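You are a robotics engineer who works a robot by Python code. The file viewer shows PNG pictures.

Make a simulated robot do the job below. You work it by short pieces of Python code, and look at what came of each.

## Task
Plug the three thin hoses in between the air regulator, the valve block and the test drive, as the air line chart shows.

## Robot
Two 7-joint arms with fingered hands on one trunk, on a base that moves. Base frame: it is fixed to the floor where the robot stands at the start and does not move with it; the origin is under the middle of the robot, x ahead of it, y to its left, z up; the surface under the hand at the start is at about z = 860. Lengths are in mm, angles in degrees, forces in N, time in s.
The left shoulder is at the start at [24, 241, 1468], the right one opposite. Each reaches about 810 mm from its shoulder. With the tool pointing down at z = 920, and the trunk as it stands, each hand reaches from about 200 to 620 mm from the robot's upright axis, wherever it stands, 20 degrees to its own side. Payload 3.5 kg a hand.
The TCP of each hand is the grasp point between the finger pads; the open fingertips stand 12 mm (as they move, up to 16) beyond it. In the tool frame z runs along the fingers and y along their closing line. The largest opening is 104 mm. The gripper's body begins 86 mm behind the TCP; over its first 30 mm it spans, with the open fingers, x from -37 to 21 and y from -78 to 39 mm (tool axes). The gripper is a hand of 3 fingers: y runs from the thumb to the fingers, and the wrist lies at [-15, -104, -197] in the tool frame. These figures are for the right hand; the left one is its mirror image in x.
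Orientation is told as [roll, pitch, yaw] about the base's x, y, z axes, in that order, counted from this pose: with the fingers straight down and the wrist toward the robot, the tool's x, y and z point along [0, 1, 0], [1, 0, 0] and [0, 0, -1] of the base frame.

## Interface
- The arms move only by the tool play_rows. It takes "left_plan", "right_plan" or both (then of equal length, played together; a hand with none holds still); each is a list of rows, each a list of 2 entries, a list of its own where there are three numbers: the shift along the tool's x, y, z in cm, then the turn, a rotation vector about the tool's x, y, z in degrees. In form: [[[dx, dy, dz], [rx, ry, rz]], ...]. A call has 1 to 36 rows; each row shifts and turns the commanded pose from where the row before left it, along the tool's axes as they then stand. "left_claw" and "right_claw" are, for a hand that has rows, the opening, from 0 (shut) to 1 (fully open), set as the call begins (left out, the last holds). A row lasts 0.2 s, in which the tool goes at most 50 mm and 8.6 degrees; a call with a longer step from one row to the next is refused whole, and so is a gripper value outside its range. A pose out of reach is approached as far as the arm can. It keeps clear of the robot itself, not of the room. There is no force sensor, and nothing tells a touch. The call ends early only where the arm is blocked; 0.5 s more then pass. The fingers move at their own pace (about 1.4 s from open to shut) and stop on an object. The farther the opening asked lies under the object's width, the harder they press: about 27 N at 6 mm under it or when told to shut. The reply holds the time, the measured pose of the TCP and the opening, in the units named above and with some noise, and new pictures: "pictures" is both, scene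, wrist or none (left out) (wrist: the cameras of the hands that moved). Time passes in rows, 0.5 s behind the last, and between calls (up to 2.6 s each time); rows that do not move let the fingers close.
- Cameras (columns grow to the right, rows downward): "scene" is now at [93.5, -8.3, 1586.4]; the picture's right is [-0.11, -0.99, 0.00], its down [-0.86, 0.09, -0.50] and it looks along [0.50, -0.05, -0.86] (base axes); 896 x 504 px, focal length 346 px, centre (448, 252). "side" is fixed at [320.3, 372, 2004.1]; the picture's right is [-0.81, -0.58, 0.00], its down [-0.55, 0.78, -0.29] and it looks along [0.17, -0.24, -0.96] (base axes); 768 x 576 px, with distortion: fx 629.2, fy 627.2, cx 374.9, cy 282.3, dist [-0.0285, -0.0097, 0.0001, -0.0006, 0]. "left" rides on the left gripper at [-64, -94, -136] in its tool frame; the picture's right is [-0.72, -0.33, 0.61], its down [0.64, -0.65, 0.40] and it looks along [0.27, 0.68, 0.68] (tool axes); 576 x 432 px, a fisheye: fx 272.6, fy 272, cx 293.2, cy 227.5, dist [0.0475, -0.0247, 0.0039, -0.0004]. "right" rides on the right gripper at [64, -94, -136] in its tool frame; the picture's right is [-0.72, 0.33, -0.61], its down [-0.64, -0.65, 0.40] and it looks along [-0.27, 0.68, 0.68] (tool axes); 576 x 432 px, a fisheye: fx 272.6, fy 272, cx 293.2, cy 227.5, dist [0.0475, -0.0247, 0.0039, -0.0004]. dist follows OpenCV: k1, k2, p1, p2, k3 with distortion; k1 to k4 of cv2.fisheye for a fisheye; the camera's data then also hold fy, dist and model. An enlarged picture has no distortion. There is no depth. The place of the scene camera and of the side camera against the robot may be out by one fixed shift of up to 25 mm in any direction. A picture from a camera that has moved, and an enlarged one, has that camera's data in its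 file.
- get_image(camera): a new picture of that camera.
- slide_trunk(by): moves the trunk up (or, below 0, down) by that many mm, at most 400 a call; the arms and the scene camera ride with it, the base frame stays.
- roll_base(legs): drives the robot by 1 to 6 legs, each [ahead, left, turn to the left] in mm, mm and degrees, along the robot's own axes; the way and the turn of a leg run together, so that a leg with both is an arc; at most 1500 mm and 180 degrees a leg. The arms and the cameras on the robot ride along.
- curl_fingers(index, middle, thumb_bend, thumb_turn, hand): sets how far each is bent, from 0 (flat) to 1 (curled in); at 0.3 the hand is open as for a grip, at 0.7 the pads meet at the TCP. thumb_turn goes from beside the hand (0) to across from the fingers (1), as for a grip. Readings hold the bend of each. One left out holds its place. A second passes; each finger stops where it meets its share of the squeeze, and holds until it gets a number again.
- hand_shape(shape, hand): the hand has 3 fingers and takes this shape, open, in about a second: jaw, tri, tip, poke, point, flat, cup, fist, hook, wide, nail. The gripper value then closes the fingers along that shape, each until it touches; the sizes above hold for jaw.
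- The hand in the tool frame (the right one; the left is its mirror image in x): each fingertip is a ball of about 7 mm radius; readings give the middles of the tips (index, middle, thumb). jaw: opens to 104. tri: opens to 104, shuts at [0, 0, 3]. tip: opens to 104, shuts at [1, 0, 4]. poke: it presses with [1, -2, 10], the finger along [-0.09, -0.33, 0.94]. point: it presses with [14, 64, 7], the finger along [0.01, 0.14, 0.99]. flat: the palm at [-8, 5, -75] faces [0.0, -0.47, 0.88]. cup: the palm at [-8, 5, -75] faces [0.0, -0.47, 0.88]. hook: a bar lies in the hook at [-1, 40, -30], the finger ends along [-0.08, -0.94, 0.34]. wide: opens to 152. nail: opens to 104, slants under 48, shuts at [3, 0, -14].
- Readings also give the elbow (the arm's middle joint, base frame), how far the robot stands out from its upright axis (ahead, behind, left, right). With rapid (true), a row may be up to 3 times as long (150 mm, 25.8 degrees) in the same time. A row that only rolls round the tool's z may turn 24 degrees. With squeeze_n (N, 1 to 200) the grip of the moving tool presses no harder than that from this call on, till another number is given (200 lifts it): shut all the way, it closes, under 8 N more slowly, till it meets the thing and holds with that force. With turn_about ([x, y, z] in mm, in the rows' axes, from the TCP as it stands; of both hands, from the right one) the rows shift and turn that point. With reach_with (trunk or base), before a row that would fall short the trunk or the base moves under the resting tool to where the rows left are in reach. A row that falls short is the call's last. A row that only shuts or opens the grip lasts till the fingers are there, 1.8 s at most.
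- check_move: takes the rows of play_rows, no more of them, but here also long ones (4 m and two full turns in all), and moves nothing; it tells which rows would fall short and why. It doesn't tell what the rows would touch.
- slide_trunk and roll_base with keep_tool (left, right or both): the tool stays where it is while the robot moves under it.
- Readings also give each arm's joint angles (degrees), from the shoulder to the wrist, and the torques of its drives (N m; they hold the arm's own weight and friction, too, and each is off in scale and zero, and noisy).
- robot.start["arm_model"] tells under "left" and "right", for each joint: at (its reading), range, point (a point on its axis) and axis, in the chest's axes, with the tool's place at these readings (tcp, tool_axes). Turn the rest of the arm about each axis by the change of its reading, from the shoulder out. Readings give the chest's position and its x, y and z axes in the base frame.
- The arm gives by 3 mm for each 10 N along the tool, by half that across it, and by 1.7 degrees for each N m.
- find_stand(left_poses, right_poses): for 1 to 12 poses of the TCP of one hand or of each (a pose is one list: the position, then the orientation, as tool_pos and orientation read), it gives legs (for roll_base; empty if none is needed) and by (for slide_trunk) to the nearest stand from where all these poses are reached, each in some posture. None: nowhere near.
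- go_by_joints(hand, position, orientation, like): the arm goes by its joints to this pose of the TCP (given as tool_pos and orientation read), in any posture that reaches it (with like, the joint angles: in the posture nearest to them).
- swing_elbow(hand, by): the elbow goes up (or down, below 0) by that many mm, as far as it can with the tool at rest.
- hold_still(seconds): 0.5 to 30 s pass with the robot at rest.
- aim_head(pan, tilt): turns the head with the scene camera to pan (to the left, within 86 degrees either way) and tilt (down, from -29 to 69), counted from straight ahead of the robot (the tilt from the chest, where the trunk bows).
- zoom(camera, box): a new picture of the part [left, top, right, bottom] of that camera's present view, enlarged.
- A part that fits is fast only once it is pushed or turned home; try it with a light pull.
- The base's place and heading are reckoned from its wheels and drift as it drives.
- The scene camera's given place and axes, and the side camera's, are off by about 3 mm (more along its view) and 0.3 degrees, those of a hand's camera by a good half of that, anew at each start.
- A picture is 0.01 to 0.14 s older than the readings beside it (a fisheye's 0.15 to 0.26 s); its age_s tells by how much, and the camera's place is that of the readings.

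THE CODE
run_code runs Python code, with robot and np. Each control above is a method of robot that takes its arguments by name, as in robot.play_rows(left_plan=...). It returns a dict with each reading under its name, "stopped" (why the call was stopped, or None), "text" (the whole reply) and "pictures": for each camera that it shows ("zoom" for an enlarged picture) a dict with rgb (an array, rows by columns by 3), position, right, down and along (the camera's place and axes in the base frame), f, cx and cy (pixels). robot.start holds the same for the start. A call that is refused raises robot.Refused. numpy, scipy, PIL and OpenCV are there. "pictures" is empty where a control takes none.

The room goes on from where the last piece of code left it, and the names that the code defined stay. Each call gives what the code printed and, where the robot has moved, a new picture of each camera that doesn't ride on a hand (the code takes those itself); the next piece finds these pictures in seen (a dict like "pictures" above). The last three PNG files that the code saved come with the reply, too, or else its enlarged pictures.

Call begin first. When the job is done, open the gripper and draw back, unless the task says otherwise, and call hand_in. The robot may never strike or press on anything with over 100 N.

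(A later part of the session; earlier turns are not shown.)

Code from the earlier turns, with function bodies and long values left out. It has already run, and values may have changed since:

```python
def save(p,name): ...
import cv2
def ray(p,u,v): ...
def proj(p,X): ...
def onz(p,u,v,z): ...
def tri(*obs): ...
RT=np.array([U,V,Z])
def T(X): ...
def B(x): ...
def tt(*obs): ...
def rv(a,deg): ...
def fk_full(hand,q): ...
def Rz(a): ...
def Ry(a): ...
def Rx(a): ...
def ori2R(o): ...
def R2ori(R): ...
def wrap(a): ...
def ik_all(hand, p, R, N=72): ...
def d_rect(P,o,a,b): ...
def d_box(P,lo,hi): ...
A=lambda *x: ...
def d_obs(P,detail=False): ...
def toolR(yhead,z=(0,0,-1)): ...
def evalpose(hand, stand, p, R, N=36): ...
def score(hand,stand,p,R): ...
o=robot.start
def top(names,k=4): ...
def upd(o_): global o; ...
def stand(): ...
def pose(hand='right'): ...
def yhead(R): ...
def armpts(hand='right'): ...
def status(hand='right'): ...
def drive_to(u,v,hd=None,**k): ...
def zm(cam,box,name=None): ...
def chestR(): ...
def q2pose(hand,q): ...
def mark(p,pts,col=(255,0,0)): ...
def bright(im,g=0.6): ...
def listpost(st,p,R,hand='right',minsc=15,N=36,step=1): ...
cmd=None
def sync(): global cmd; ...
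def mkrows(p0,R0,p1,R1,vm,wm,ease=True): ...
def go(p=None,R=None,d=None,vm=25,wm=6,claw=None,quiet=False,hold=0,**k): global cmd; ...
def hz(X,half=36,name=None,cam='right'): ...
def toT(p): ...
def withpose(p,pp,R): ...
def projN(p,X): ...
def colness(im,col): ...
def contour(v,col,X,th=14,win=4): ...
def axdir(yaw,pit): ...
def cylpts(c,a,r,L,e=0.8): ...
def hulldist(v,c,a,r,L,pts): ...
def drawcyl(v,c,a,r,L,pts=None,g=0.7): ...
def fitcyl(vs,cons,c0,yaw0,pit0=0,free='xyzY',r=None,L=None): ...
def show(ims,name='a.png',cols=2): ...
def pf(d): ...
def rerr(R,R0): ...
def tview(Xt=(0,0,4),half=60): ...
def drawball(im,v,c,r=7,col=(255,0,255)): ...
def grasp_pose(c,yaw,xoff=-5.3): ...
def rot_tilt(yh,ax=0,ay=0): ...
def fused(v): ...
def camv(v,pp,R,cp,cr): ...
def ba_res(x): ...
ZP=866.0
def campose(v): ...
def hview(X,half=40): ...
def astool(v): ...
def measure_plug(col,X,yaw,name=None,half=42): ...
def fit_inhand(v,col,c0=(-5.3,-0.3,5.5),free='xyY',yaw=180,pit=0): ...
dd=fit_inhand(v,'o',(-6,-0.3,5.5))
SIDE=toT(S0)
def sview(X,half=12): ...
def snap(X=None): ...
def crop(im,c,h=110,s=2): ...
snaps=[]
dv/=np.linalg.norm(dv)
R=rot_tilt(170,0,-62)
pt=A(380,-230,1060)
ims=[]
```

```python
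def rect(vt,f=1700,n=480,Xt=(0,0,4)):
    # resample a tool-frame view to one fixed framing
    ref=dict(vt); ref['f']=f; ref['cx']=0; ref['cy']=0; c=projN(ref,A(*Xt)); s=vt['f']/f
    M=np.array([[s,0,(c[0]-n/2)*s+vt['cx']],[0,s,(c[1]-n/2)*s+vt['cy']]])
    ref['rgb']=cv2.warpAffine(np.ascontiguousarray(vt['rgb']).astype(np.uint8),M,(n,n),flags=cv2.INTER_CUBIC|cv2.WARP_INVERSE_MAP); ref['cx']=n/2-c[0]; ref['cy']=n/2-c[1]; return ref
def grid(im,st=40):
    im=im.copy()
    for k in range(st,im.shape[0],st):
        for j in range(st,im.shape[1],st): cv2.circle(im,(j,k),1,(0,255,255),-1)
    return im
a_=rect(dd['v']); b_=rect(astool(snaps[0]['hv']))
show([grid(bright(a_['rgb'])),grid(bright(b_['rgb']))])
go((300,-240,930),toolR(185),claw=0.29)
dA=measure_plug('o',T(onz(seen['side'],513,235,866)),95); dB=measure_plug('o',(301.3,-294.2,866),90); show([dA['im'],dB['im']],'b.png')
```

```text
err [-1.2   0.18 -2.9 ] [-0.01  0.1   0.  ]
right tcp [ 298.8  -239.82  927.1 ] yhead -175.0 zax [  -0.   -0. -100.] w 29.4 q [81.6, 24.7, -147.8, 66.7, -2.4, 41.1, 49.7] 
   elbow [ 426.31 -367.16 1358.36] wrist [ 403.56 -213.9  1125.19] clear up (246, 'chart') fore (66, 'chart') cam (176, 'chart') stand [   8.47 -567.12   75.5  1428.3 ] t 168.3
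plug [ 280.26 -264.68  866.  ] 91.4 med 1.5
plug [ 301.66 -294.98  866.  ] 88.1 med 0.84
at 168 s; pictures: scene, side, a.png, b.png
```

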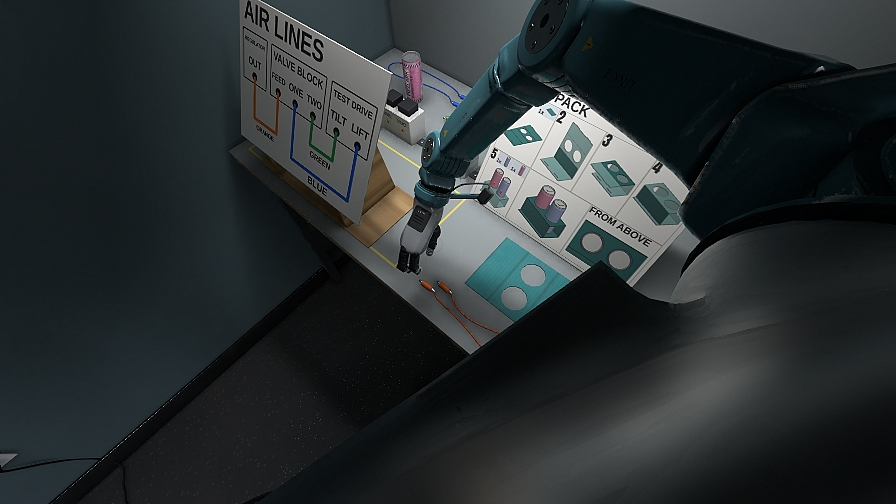

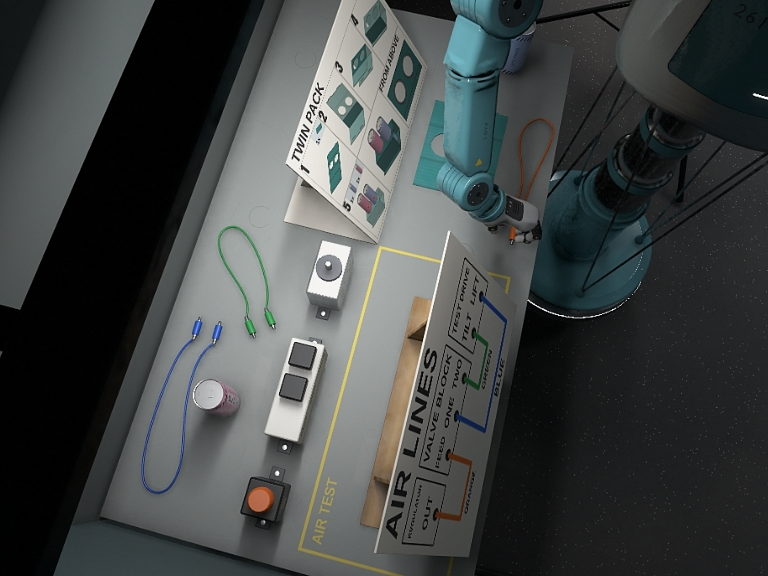

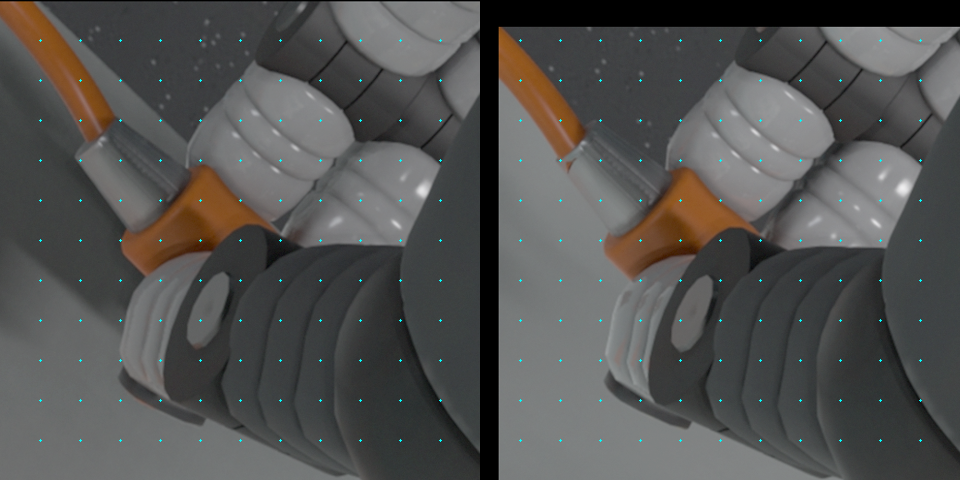

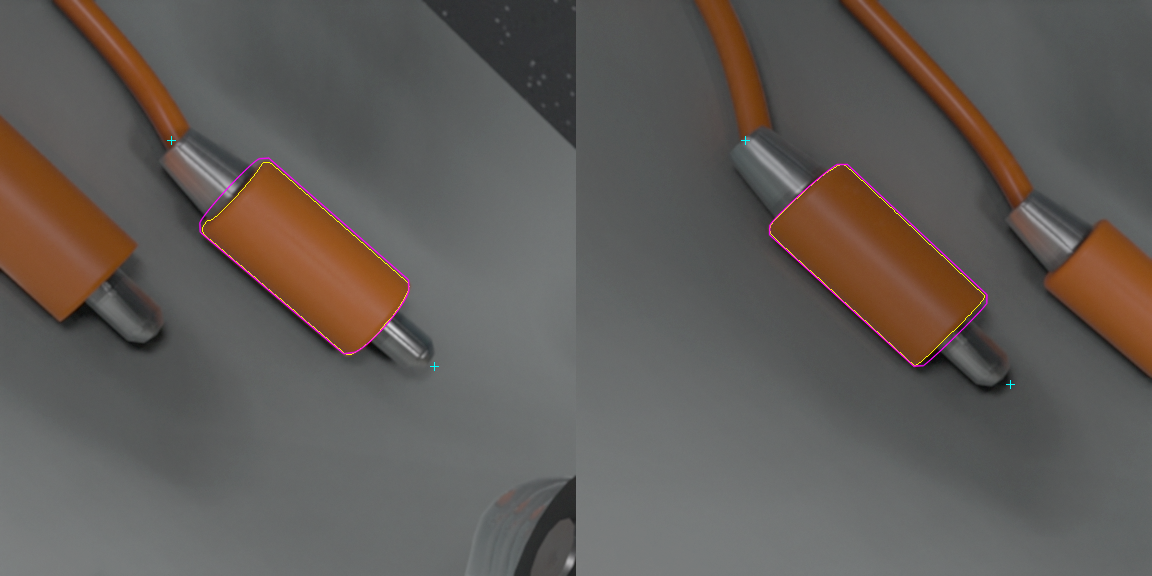

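```python
RS,LS,PIN=6.45,26.0,9.0
def gbj(p,R,like):
    R=toolR(R) if np.isscalar(R) else R
    upd(robot.go_by_joints(hand='right',position=B(p).tolist(),orientation=R2ori(RT.T@R).tolist(),like=list(like)))
    global cmd; cmd=(A(*p),R); status()
go((290,-300,1010),170,quiet=True); status()
gbj((290,-320,1030),165,[30,48,-50,100,80,-70,-65])
```

```text
right tcp [ 290.77 -298.94 1010.5 ] yhead 169.7 zax [   0.    0. -100.] w 29.4 q [98.3, 44.9, -147.9, 104.9, -26.4, 19.3, 79.8] 
   elbow [ 500.98 -435.16 1430.32] wrist [ 396.49 -302.16 1207.23] clear up (297, 'twinB') fore (149, 'chart') cam (250, 'chart') stand [   8.51 -567.02   75.5  1426.3 ] t 169.9
right tcp [ 290.14 -319.84 1028.8 ] yhead 164.9 zax [  -0.    0. -100.] w 29.4 q [20.8, 57.9, -43.9, 113.8, 84.4, -61.4, -55.8] 
   elbow [ 504.78 -587.56 1266.17] wrist [ 395.3  -332.87 1226.96] clear up (169, 'twinB') fore (175, 'twinB') cam (252, 'can2') stand [   8.51 -567.02   75.5  1426.2 ] t 173.0
at 173 s; pictures: scene, side
```

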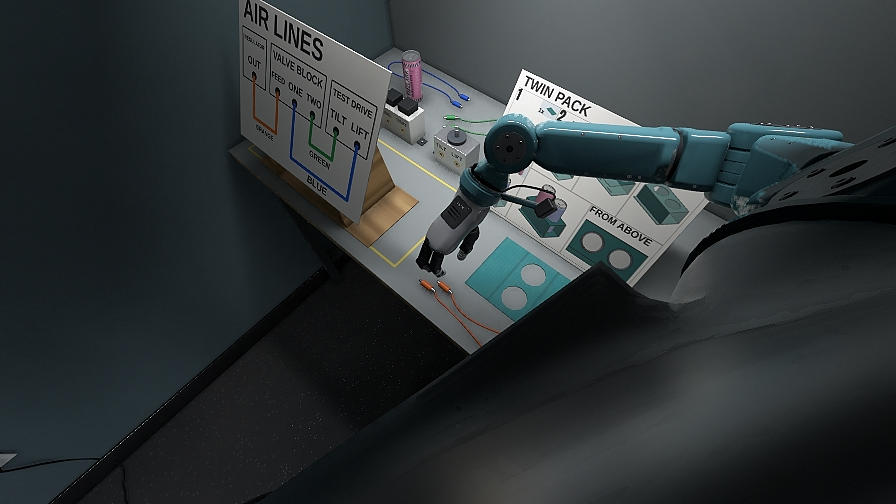

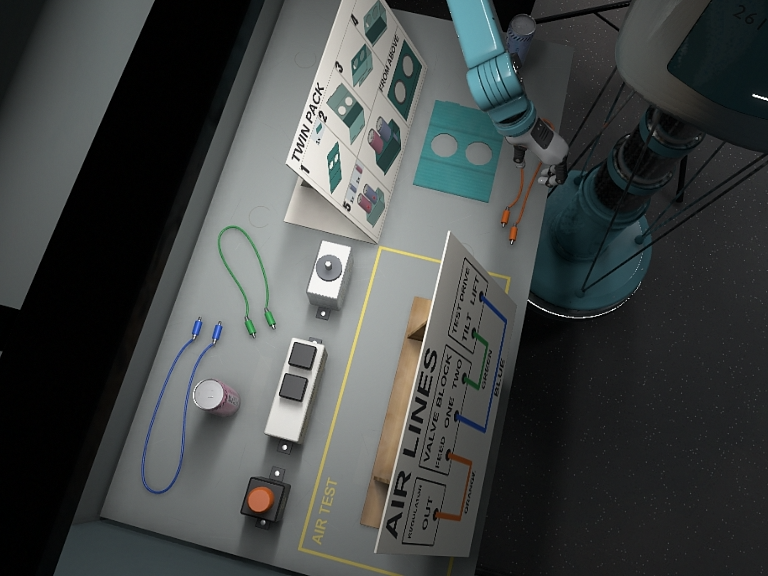

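```python
upd(robot.hand_shape(shape='tip',hand='right'))
gp,gR=grasp_pose((280.3,-264.7,ZP),91.4,0)
go(gp+gR@A(-28,0,-28),gR,hold=1,claw=0.24)
dA=measure_plug('o',(280.3,-264.7,ZP),91.4); ims=[]
gp,gR=grasp_pose(dA['c'],dA['Y'],1.0)
go((gp[0],gp[1],890),gR,vm=12,quiet=True)
e=go((gp[0]+1.5,gp[1]-1,874),vm=5,hold=1,quiet=True); print(e,o['right_fingertips'],o['right_joint torques'])
v=hview(dA['c'],42); print(v['fp'][0]); dd=fit_inhand(v,'o',(1,-0.3,v['fp'][0][2]-ZP)); show([dA['im'],dd['im']])
```

```text
err [ 0.42 -0.5  -0.7 ] [ 0.  0. -0.]
right tcp [ 279.74 -237.22  893.3 ] yhead -178.6 zax [   0.    0. -100.] w 24.3 q [33.7, 28.4, -52.5, 62.3, 85.0, -69.3, -95.5] 
   elbow [ 409.1  -474.76 1202.86] wrist [ 384.63 -219.37 1090.78] clear up (203, 'can2') fore (71, 'chart') cam (144, 'table') stand [   8.47 -567.12   75.5  1426.2 ] t 176.2
plug [ 280.25 -263.53  866.  ] 91.5 med 0.38
[ 0.58  1.29 -2.  ] [[-0.4, 19.1, 4.1], [-8.2, -4.2, -47.1], [0.4, -19.9, 2.4]] [10.75, 2.61, 3.47, 2.98, 0.53, -0.1, 0.06]
[ 281.57 -263.18  872.48]
in hand [-0.16  0.18  6.48] yaw 180.37 pit 0 med 1.23
at 179 s; pictures: scene, side, a.png
```

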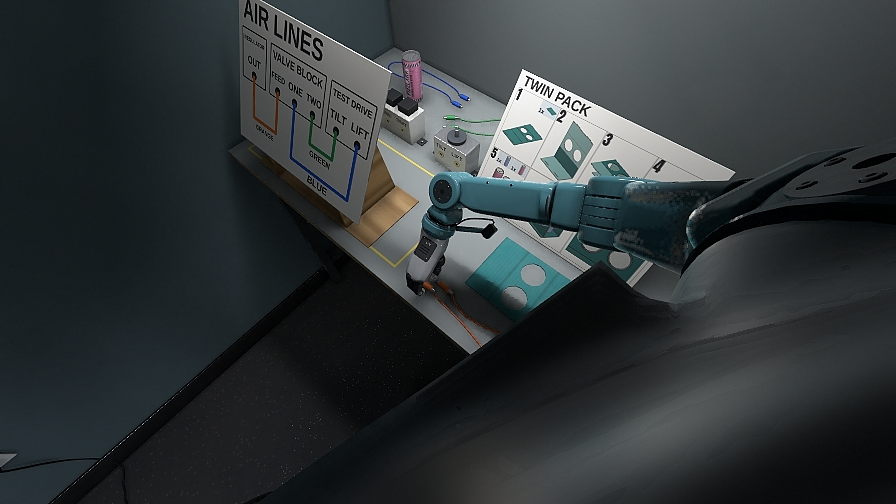

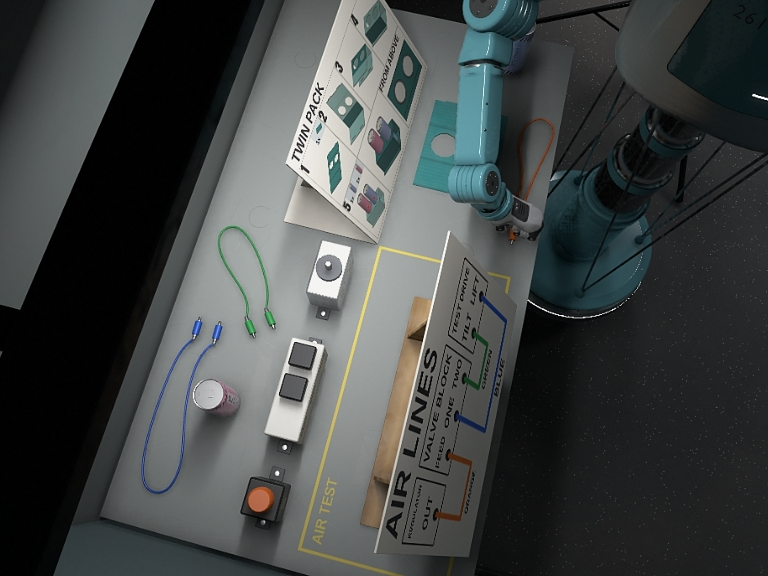

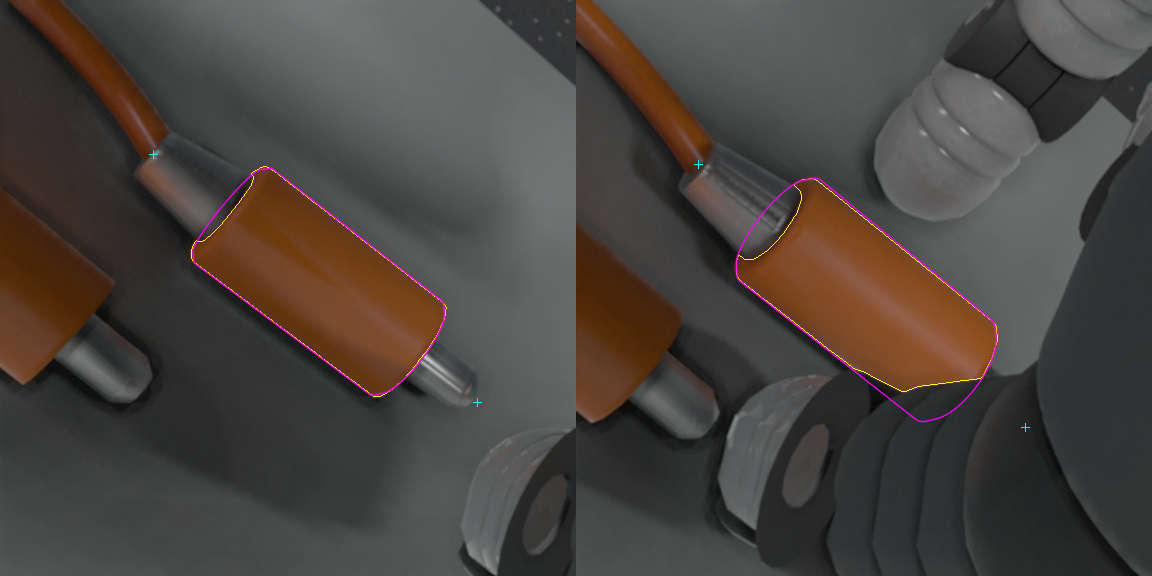

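```python
def jacT():
    P,ax,p,R=fk_full('right',o['right_joint angles']); M=RT@chestR()
    return np.array([M@np.cross(ax[i],(p-P[i])/1000) for i in range(7)])
def tau(): return np.array(o['right_joint torques'])
def force(t0_):
    # force the surroundings put on the hand, table frame
    w=A(1,1,1,1,2,2,2); J=jacT(); return -np.linalg.lstsq(J*w[:,None],(tau()-t0_)*w,rcond=None)[0]
t0_=tau(); ims=[]
for k in range(4):
    e=go(d=(0,0,-1),vm=5,hold=1,quiet=True); v=hview(dA['c'],42); print(cmd[0][2],'fused',v['fp'][0],'F',force(t0_),o['right_fingertips'][0],o['right_fingertips'][2]); dd=fit_inhand(v,'o',(0,0,v['fp'][0][2]-ZP)); ims.append(grid(bright(rect(astool(v))['rgb'])))
    if force(t0_)[2]>4: break
show(ims,cols=4)
```

```text
873.0 fused [ 280.38 -263.42  872.6 ] F [0.53 0.03 0.68] [-0.4, 19.1, 4.1] [0.4, -19.9, 2.4]
in hand [-0.28  0.5   6.6 ] yaw 180.03 pit 0 med 0.87
872.0 fused [ 280.37 -263.47  872.55] F [-0.23  0.67 -0.17] [-0.4, 19.1, 4.1] [0.4, -19.9, 2.4]
in hand [-0.79  1.03  6.55] yaw 179.84 pit 0 med 0.55
871.0 fused [ 281.58 -264.2   872.23] F [ 0.03 -0.12  2.39] [-0.4, 19.1, 4.1] [0.4, -19.9, 2.4]
in hand [-1.01  1.16  6.23] yaw 179.79 pit 0 med 0.43
870.0 fused [ 281.16 -264.1   872.03] F [-0.1  -0.21  4.65] [-0.4, 19.1, 4.1] [0.4, -19.9, 2.4]
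in hand [-0.85  1.03  6.03] yaw 179.84 pit 0 med 0.48
at 181 s; pictures: scene, side, a.png
```

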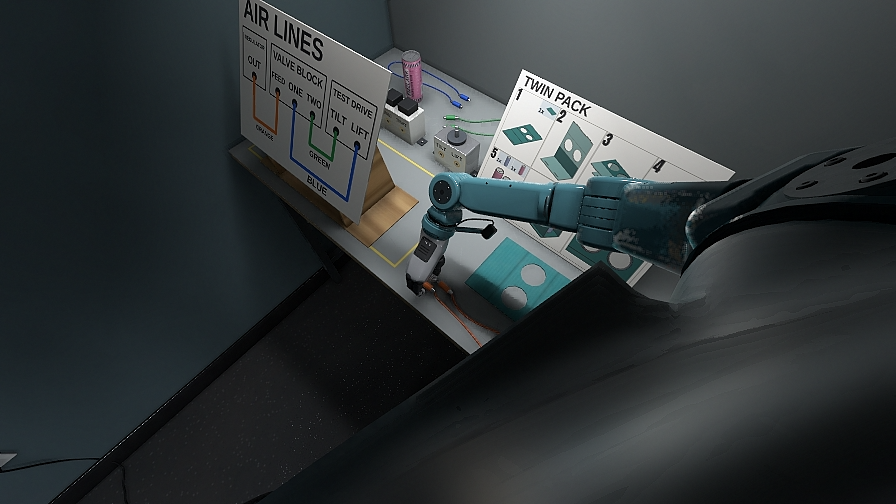

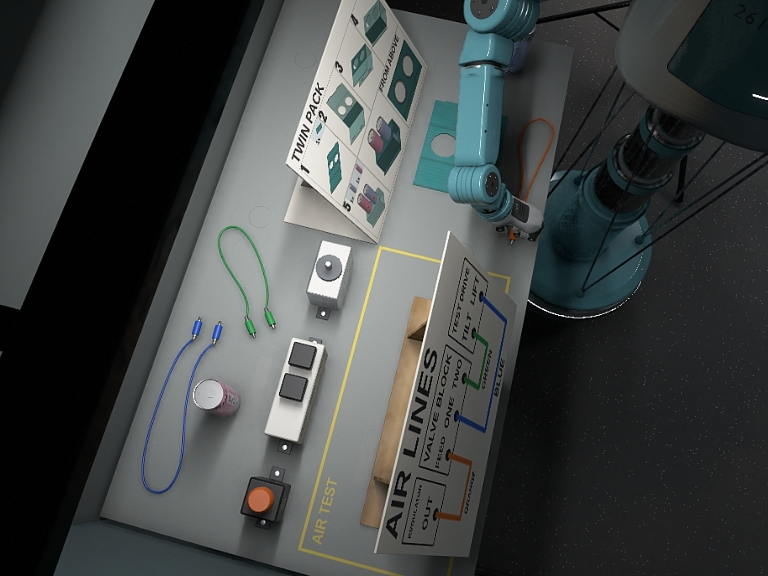

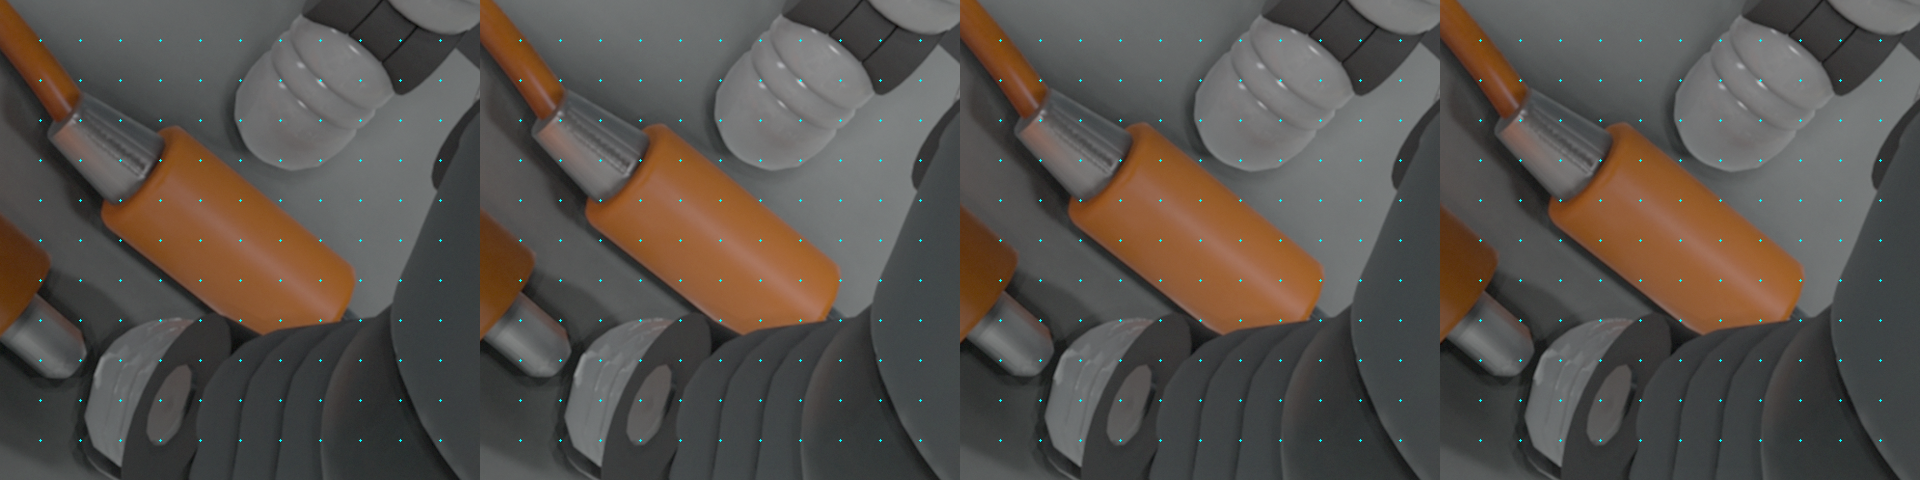

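```python
def hv_t(half=40):
    vt=tview((0,0,4),half); return vt
def hshot(): return rect(hv_t())
go(d=(0,0,2),vm=5,quiet=True)
go(R=cmd[1]@Rx(-3),vm=5,quiet=True); print('thumb lower?',(cmd[1]@A(0,-20,0))[2])
go(d=(0,0,2),vm=5,quiet=True); go(d=(0,0,-1),vm=5,quiet=True); t0_=tau()
for k in range(5):
    go(d=(0,0,-1),vm=5,hold=1,quiet=True); F=force(t0_); print(cmd[0][2],pose()[0],F)
    if F[2]>3: break
sh=[hshot()]
go(claw=0.0,squeeze_n=12,hold=4,quiet=True); print(o['right_gripper_width'],o['right_fingertips'],force(t0_),pose()[0]); sh.append(hshot())
go(d=(0,0,12),vm=4,hold=1,quiet=True); print(o['right_gripper_width'],o['right_fingertips']); sh.append(hshot())
upd(robot.hold_still(seconds=10)); print(o['right_gripper_width'],o['right_fingertips']); sh.append(hshot())
show([grid(bright(s_['rgb'])) for s_ in sh],cols=4)
sv=sview(cmd[0],16); show([crop(bright(sv['rgb'],0.7),projN(sv,cmd[0]),130,2)],'b.png')
```

```text
thumb lower? -1.0467191248588767
872.0 [ 281.39 -262.98  873.9 ] [-0.83 -0.09  1.35]
871.0 [ 281.41 -262.66  873.9 ] [ 0.11 -0.83  3.69]
7.8 [[0.9, 8.4, 4.3], [-9.6, -4.0, -55.9], [0.2, -12.4, 2.6]] [ 0.1  -0.56  2.44] [ 283.   -262.43  873.2 ]
7.7 [[0.9, 8.4, 4.3], [-9.0, -3.2, -57.9], [0.2, -12.4, 2.6]]
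7.7 [[0.9, 8.4, 4.3], [-9.0, -3.2, -57.9], [0.2, -12.4, 2.6]]
at 198 s; pictures: scene, side, a.png, b.png
```

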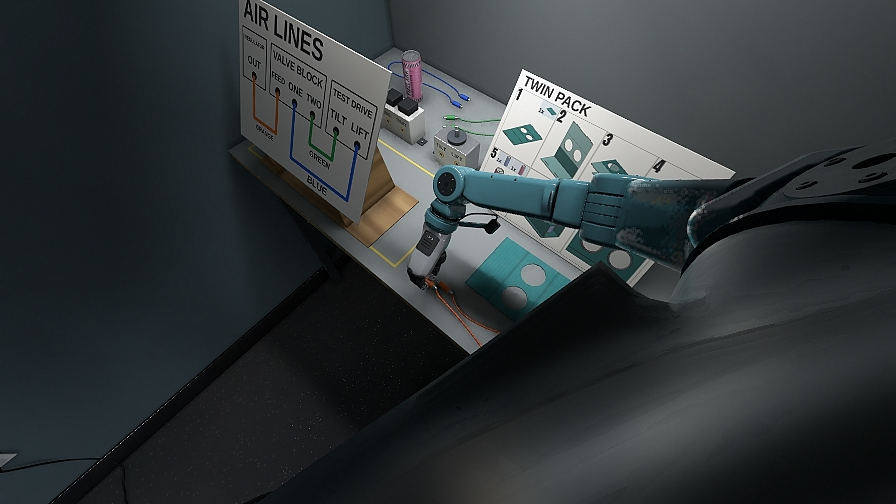

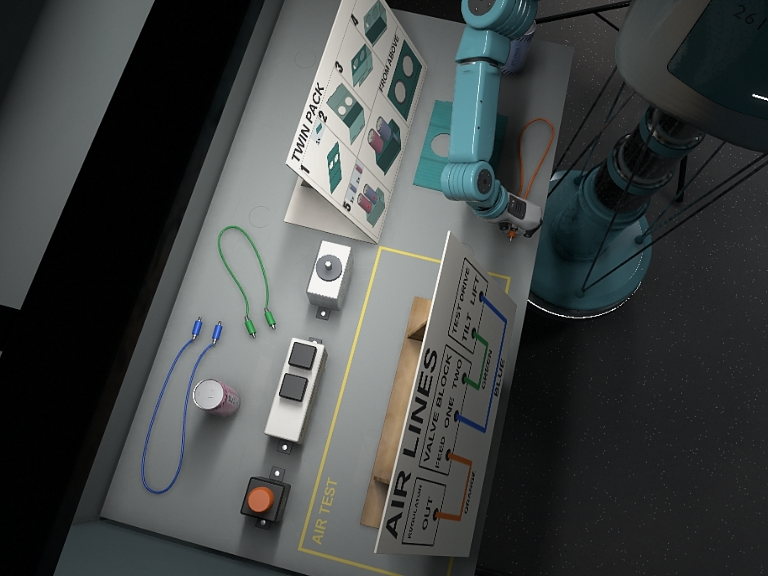

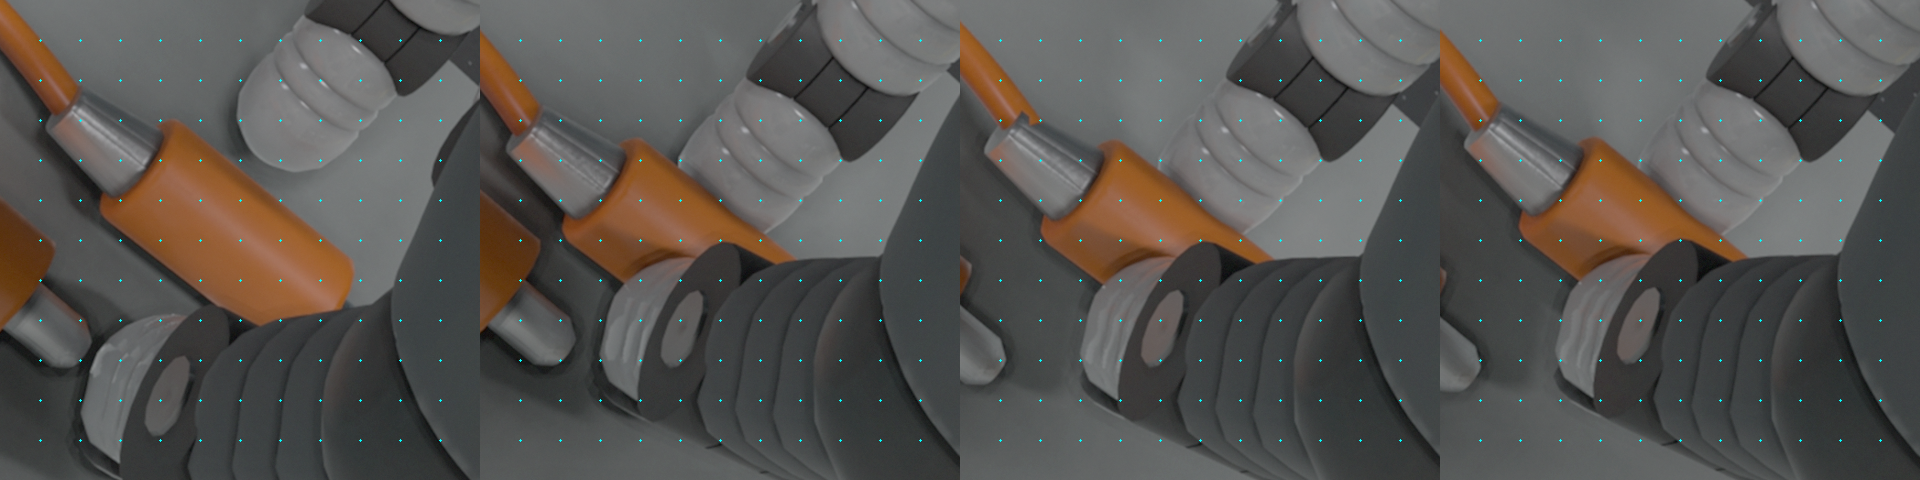

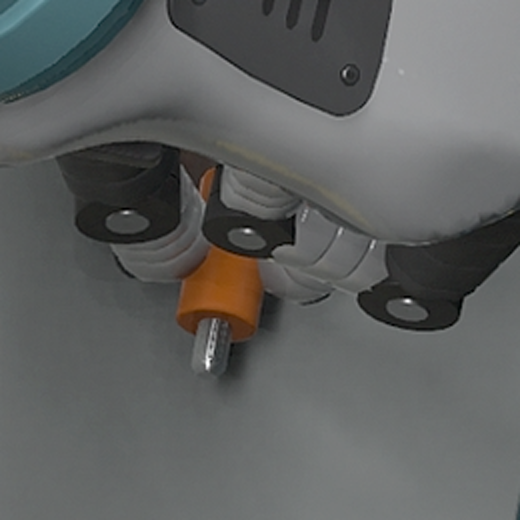

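```python
def held(): 
    w=o['right_gripper_width']
    if w<3: raise RuntimeError('lost, width %.1f'%w)
go((290,-240,890),toolR(175),quiet=True); held(); sh=[hshot()]; snaps=[]
for yh,ax,ay in [(175,-20,0),(165,15,0),(150,0,-22),(120,0,-22)]:
    go((295,-240,892),rot_tilt(yh,ax,ay),quiet=True,hold=2,wm=5); print(o['right_gripper_width'],o['right_fingertips'],o['right_joint angles']); held(); snaps.append(snap()); sh.append(rect(astool(snaps[-1]['hv'])))
show([cv2.resize(grid(bright(s_['rgb'])),(384,384)) for s_ in sh],cols=5)
show([crop(bright(s_['rgb'],0.7),projN(s_,s_['fp'][0]+s_['fp'][1]@A(-8,0,5)),110,2) for s_ in snaps],'b.png',4)
```

```text
7.7 [[0.9, 8.4, 4.3], [-9.0, -3.2, -57.9], [1.3, -11.9, 3.0]] [34.2, 23.4, -40.6, 36.1, 102.4, -79.8, -119.6]
6.6 [[1.7, 8.1, 3.8], [-9.0, -3.2, -57.9], [1.3, -11.9, 3.0]] [32.7, 32.6, -58.2, 76.2, 65.7, -61.5, -61.3]
0.0 [[2.7, 3.6, 4.5], [-8.9, -3.5, -52.6], [-1.4, -4.6, 1.8]] [13.0, 41.8, -49.7, 92.0, 51.4, -29.3, -52.6]
Traceback (most recent call last):
  File "code37", line 7, in <module>
    go((295,-240,892),rot_tilt(yh,ax,ay),quiet=True,hold=2,wm=5); print(o['right_gripper_width'],o['right_fingertips'],o['right_joint angles']); held(); snaps.append(snap()); sh.append(rect(astool(snaps[-1]['hv'])))
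                                                                                                                                                 ~~~~^^
  File "code37", line 4, in held
    if w<3: raise RuntimeError('lost, width %.1f'%w)
            ^^^^^^^^^^^^^^^^^^^^^^^^^^^^^^^^^^^^^^^^
RuntimeError: lost, width 0.0
at 205 s; pictures: scene, side, 261_zoom.png, 263_zoom.png, 264_zoom.png
```

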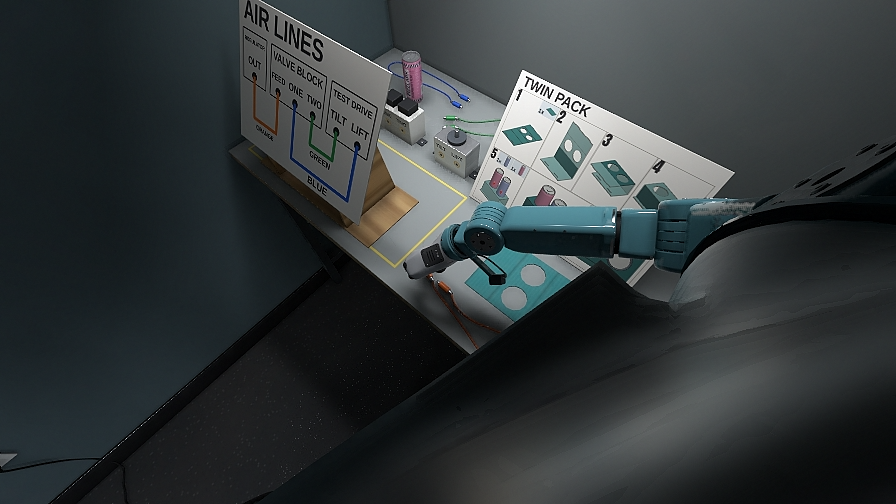

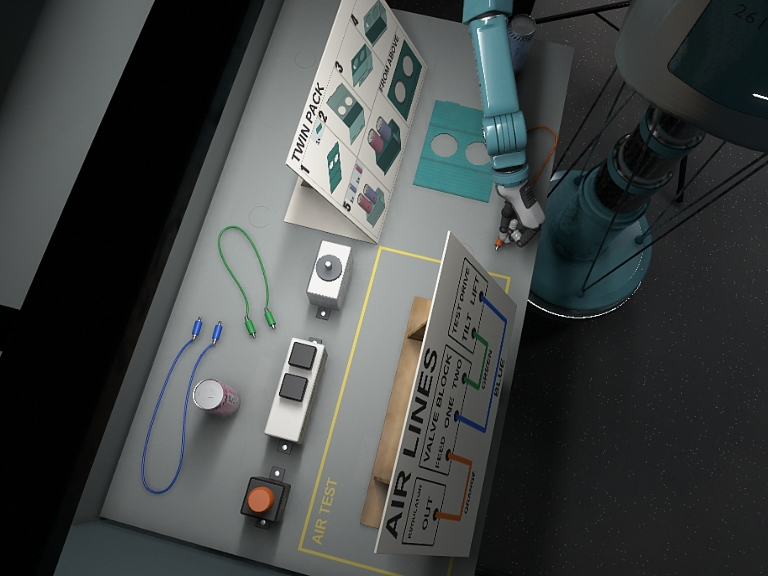

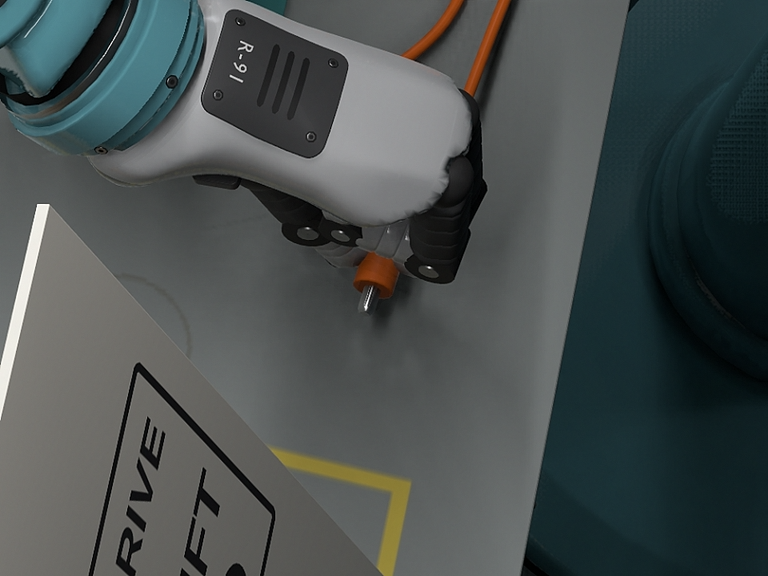

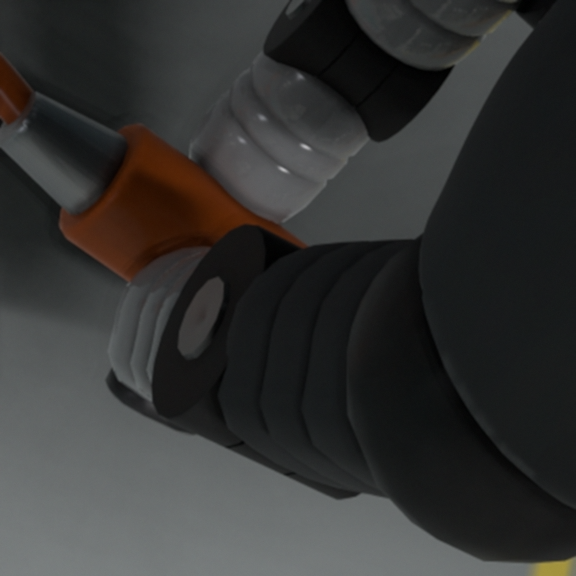

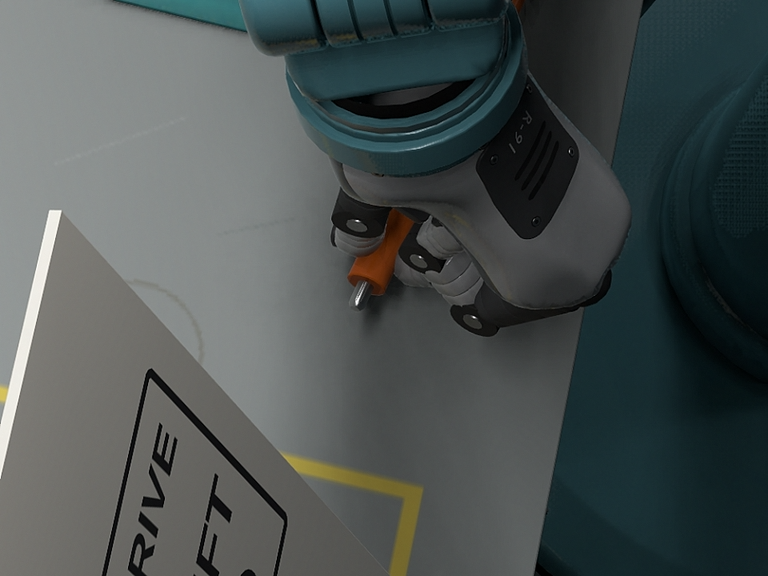

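```python
go((300,-225,915),toolR(170),claw=0.24,quiet=True)
upd(robot.hand_shape(shape='nail',hand='right'))
go(claw=0.24,hold=3)
dA=measure_plug('o',T(onz(seen['side'],500,243,866)),80); print(o['right_fingertips'])
r=robot.get_image(camera='right')['pictures']['right']
show([dA['im'],bright(r['rgb'])])
```

```text
err [ 0.25 -0.9  -0.2 ] [-0.16  0.23  0.  ]
right tcp [ 300.25 -225.9   914.8 ] yhead 170.0 zax [  -0.   -0. -100.] w 24.8 q [35.5, 34.8, -56.4, 67.9, 90.3, -62.1, -84.8] 
   elbow [ 436.06 -484.99 1221.32] wrist [ 406.72 -228.48 1113.02] clear up (205, 'twinF') fore (83, 'chart') cam (166, 'table') stand [   8.47 -567.12   75.5  1428.  ] t 210.0
plug [ 303.02 -243.47  866.  ] 78.6 med 0.77
[[1.1, 20.0, -13.6], [-9.0, -4.6, -46.5], [2.2, -20.4, -15.1]]
at 210 s; pictures: scene, side, a.png
```

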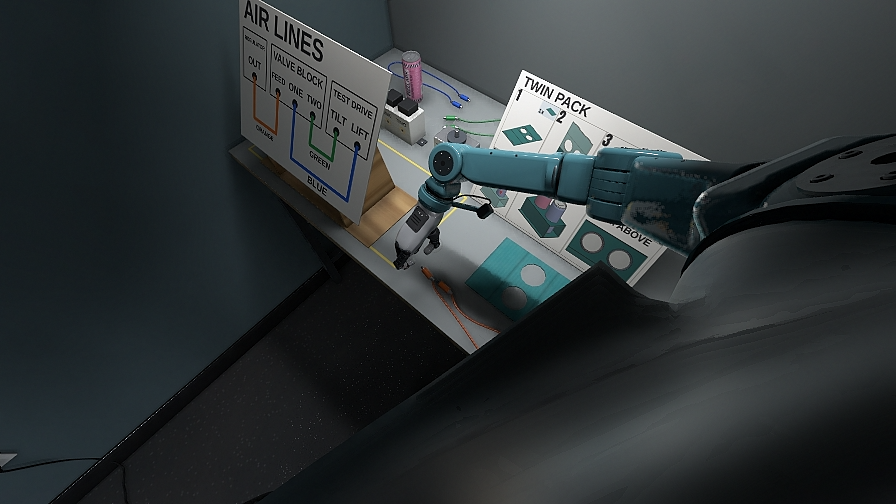

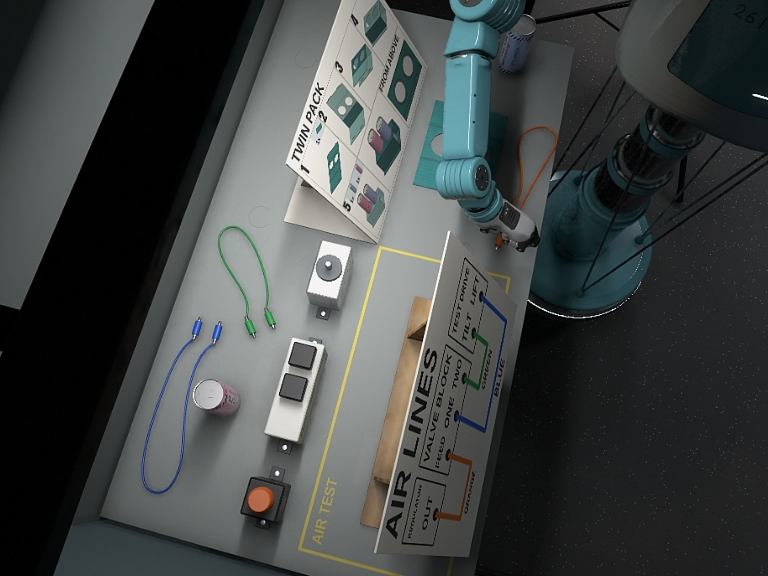

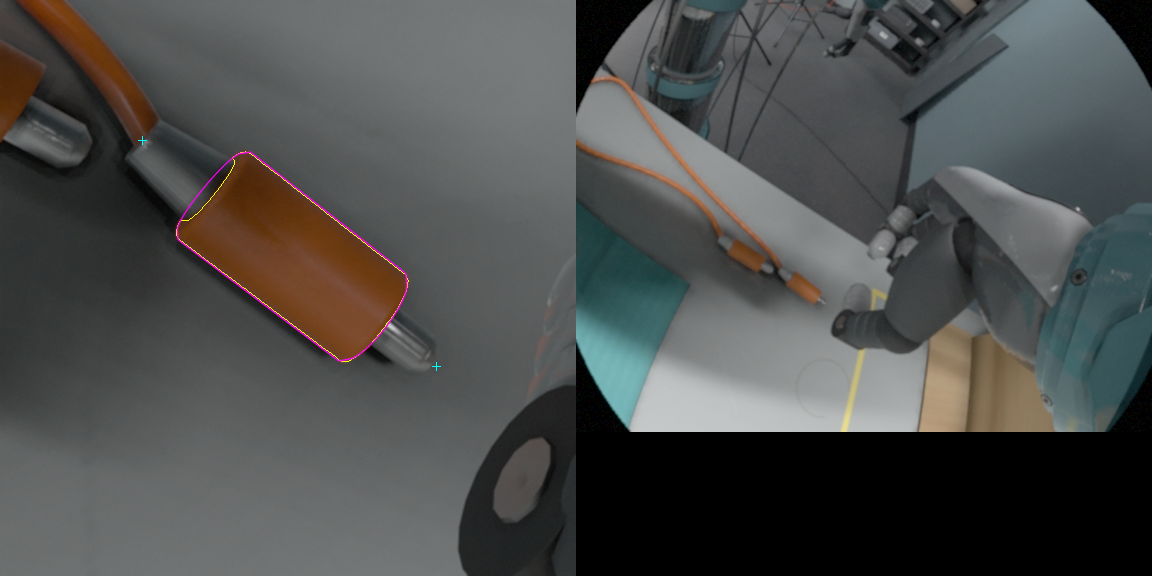

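```python
def touchdown(step=1.0,n=8,Fz=3):
    t0_=tau()
    for k in range(n):
        go(d=(0,0,-step),vm=5,hold=1,quiet=True); F=force(t0_); print(' ',round(cmd[0][2],1),pose()[0],F)
        if F[2]>Fz: return t0_
    print('no touch'); return t0_
def nshot(): return rect(tview((0,0,-10),42),Xt=(0,0,-10))
gp,gR=grasp_pose(dA['c'],dA['Y'],-4.5)
go((gp[0],gp[1],880),gR,vm=12,quiet=True)
go((gp[0],gp[1],864),vm=6,hold=1,quiet=True)
v=hview(dA['c'],42); print(v['fp'][0]); dd=fit_inhand(v,'o',(-4.5,-0.3,v['fp'][0][2]-ZP))
corr=cmd[1]@A(dd['c'][0]+4.5,dd['c'][1]+0.3,0); print(corr)
go(d=(corr[0],corr[1],-4),vm=5,hold=1,quiet=True)
t0_=touchdown(); sh=[nshot()]
print(o['right_fingertips'])
go(claw=0.0,squeeze_n=5,hold=6,quiet=True); print(o['right_gripper_width'],o['right_fingertips'],force(t0_),pose()[0]); sh.append(nshot())
go(d=(0,0,16),vm=8,hold=1,quiet=True); print(o['right_gripper_width'],o['right_fingertips']); sh.append(nshot())
show([dd['im']]+[grid(bright(s_['rgb'])) for s_ in sh],cols=4)
sv=sview(cmd[0],16); show([crop(bright(sv['rgb'],0.7),projN(sv,cmd[0]),130,2)],'b.png')
```

```text
[ 301.72 -247.19  863.74]
in hand [-3.45 -0.69 -2.26] yaw 180.07 pit 0 med 1.34
[ 0.17 -1.11  0.  ]
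  859.0 [ 302.99 -248.33  859.2 ] [0.28 0.23 0.47]
  858.0 [ 302.11 -249.48  859.5 ] [-0.45  0.56 -0.5 ]
  857.0 [ 302.59 -249.35  857.4 ] [ 0.15  0.06 -0.62]
  856.0 [ 302.53 -251.15  856.3 ] [ 0.51 -0.29  0.14]
  855.0 [ 303.77 -250.45  854.3 ] [ 0.4  -0.08 -0.3 ]
  854.0 [ 302.75 -250.05  853.7 ] [ 0.22  0.12 -0.49]
  853.0 [ 301.47 -247.84  853.2 ] [ 0.03  0.03 -0.61]
  852.0 [ 301.75 -247.95  853.  ] [-1.05  1.57  0.81]
no touch
[[1.1, 20.0, -13.6], [-9.0, -4.6, -46.5], [2.2, -20.4, -15.1]]
9.5 [[2.8, 11.4, -14.6], [-8.7, -4.2, -54.3], [3.6, -13.0, -15.1]] [-1.06  0.7   1.8 ] [ 301.54 -248.19  852.7 ]
9.2 [[2.8, 11.4, -14.6], [-9.8, -3.9, -56.9], [3.6, -13.0, -15.1]]
at 221 s; pictures: scene, side, b.png
```

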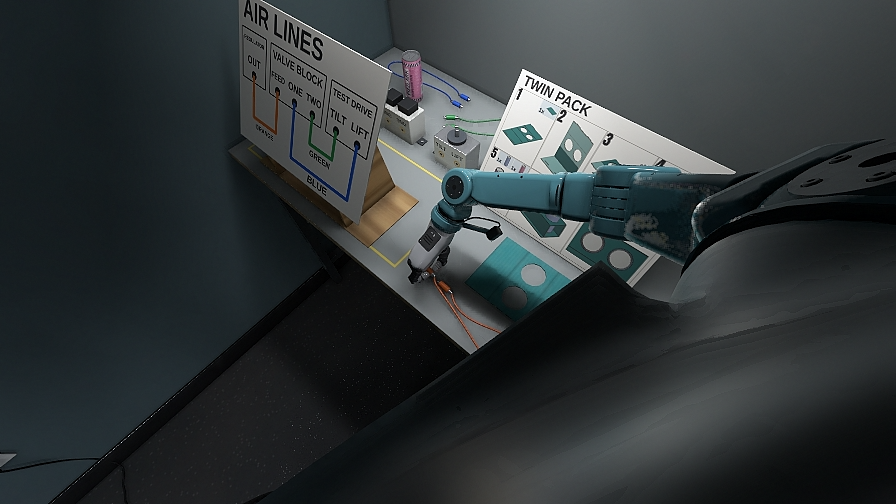

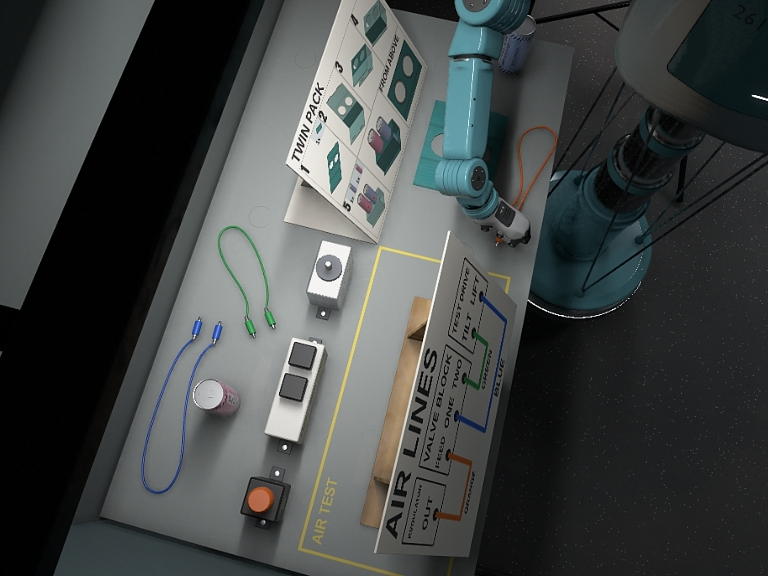

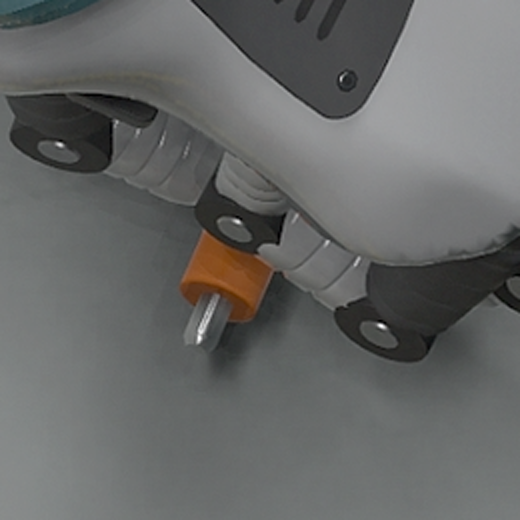

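```python
show([grid(bright(s_['rgb'])) for s_ in sh],cols=3)
sh2=[]
for yh,ax,ay in [(165,-10,0),(165,15,0),(150,0,-20),(168,0,0)]:
    go((302,-248,872),rot_tilt(yh,ax,ay),quiet=True,hold=2,wm=5); print(o['right_gripper_width'],o['right_fingertips'],o['right_joint angles']); sh2.append(nshot())
    if o['right_gripper_width']<3: break
show([cv2.resize(grid(bright(s_['rgb'])),(400,400)) for s_ in sh2],'b.png',cols=4)
```

```text
9.2 [[2.8, 11.4, -14.6], [-9.8, -3.9, -56.9], [3.6, -13.0, -15.1]] [28.5, 32.7, -50.6, 56.6, 102.9, -59.8, -102.0]
9.2 [[2.8, 11.4, -14.6], [-9.8, -3.9, -56.9], [3.6, -13.0, -15.1]] [35.3, 33.9, -65.6, 72.9, 70.6, -55.6, -62.7]
9.1 [[2.8, 11.4, -14.6], [-9.8, -3.9, -56.9], [3.6, -13.0, -15.1]] [17.9, 43.8, -58.2, 87.4, 58.9, -23.7, -54.7]
9.1 [[2.8, 11.4, -14.6], [-9.8, -3.9, -56.9], [3.6, -13.0, -15.1]] [34.7, 35.6, -64.2, 64.2, 96.4, -53.4, -89.1]
at 227 s; pictures: scene, side, a.png, b.png
```

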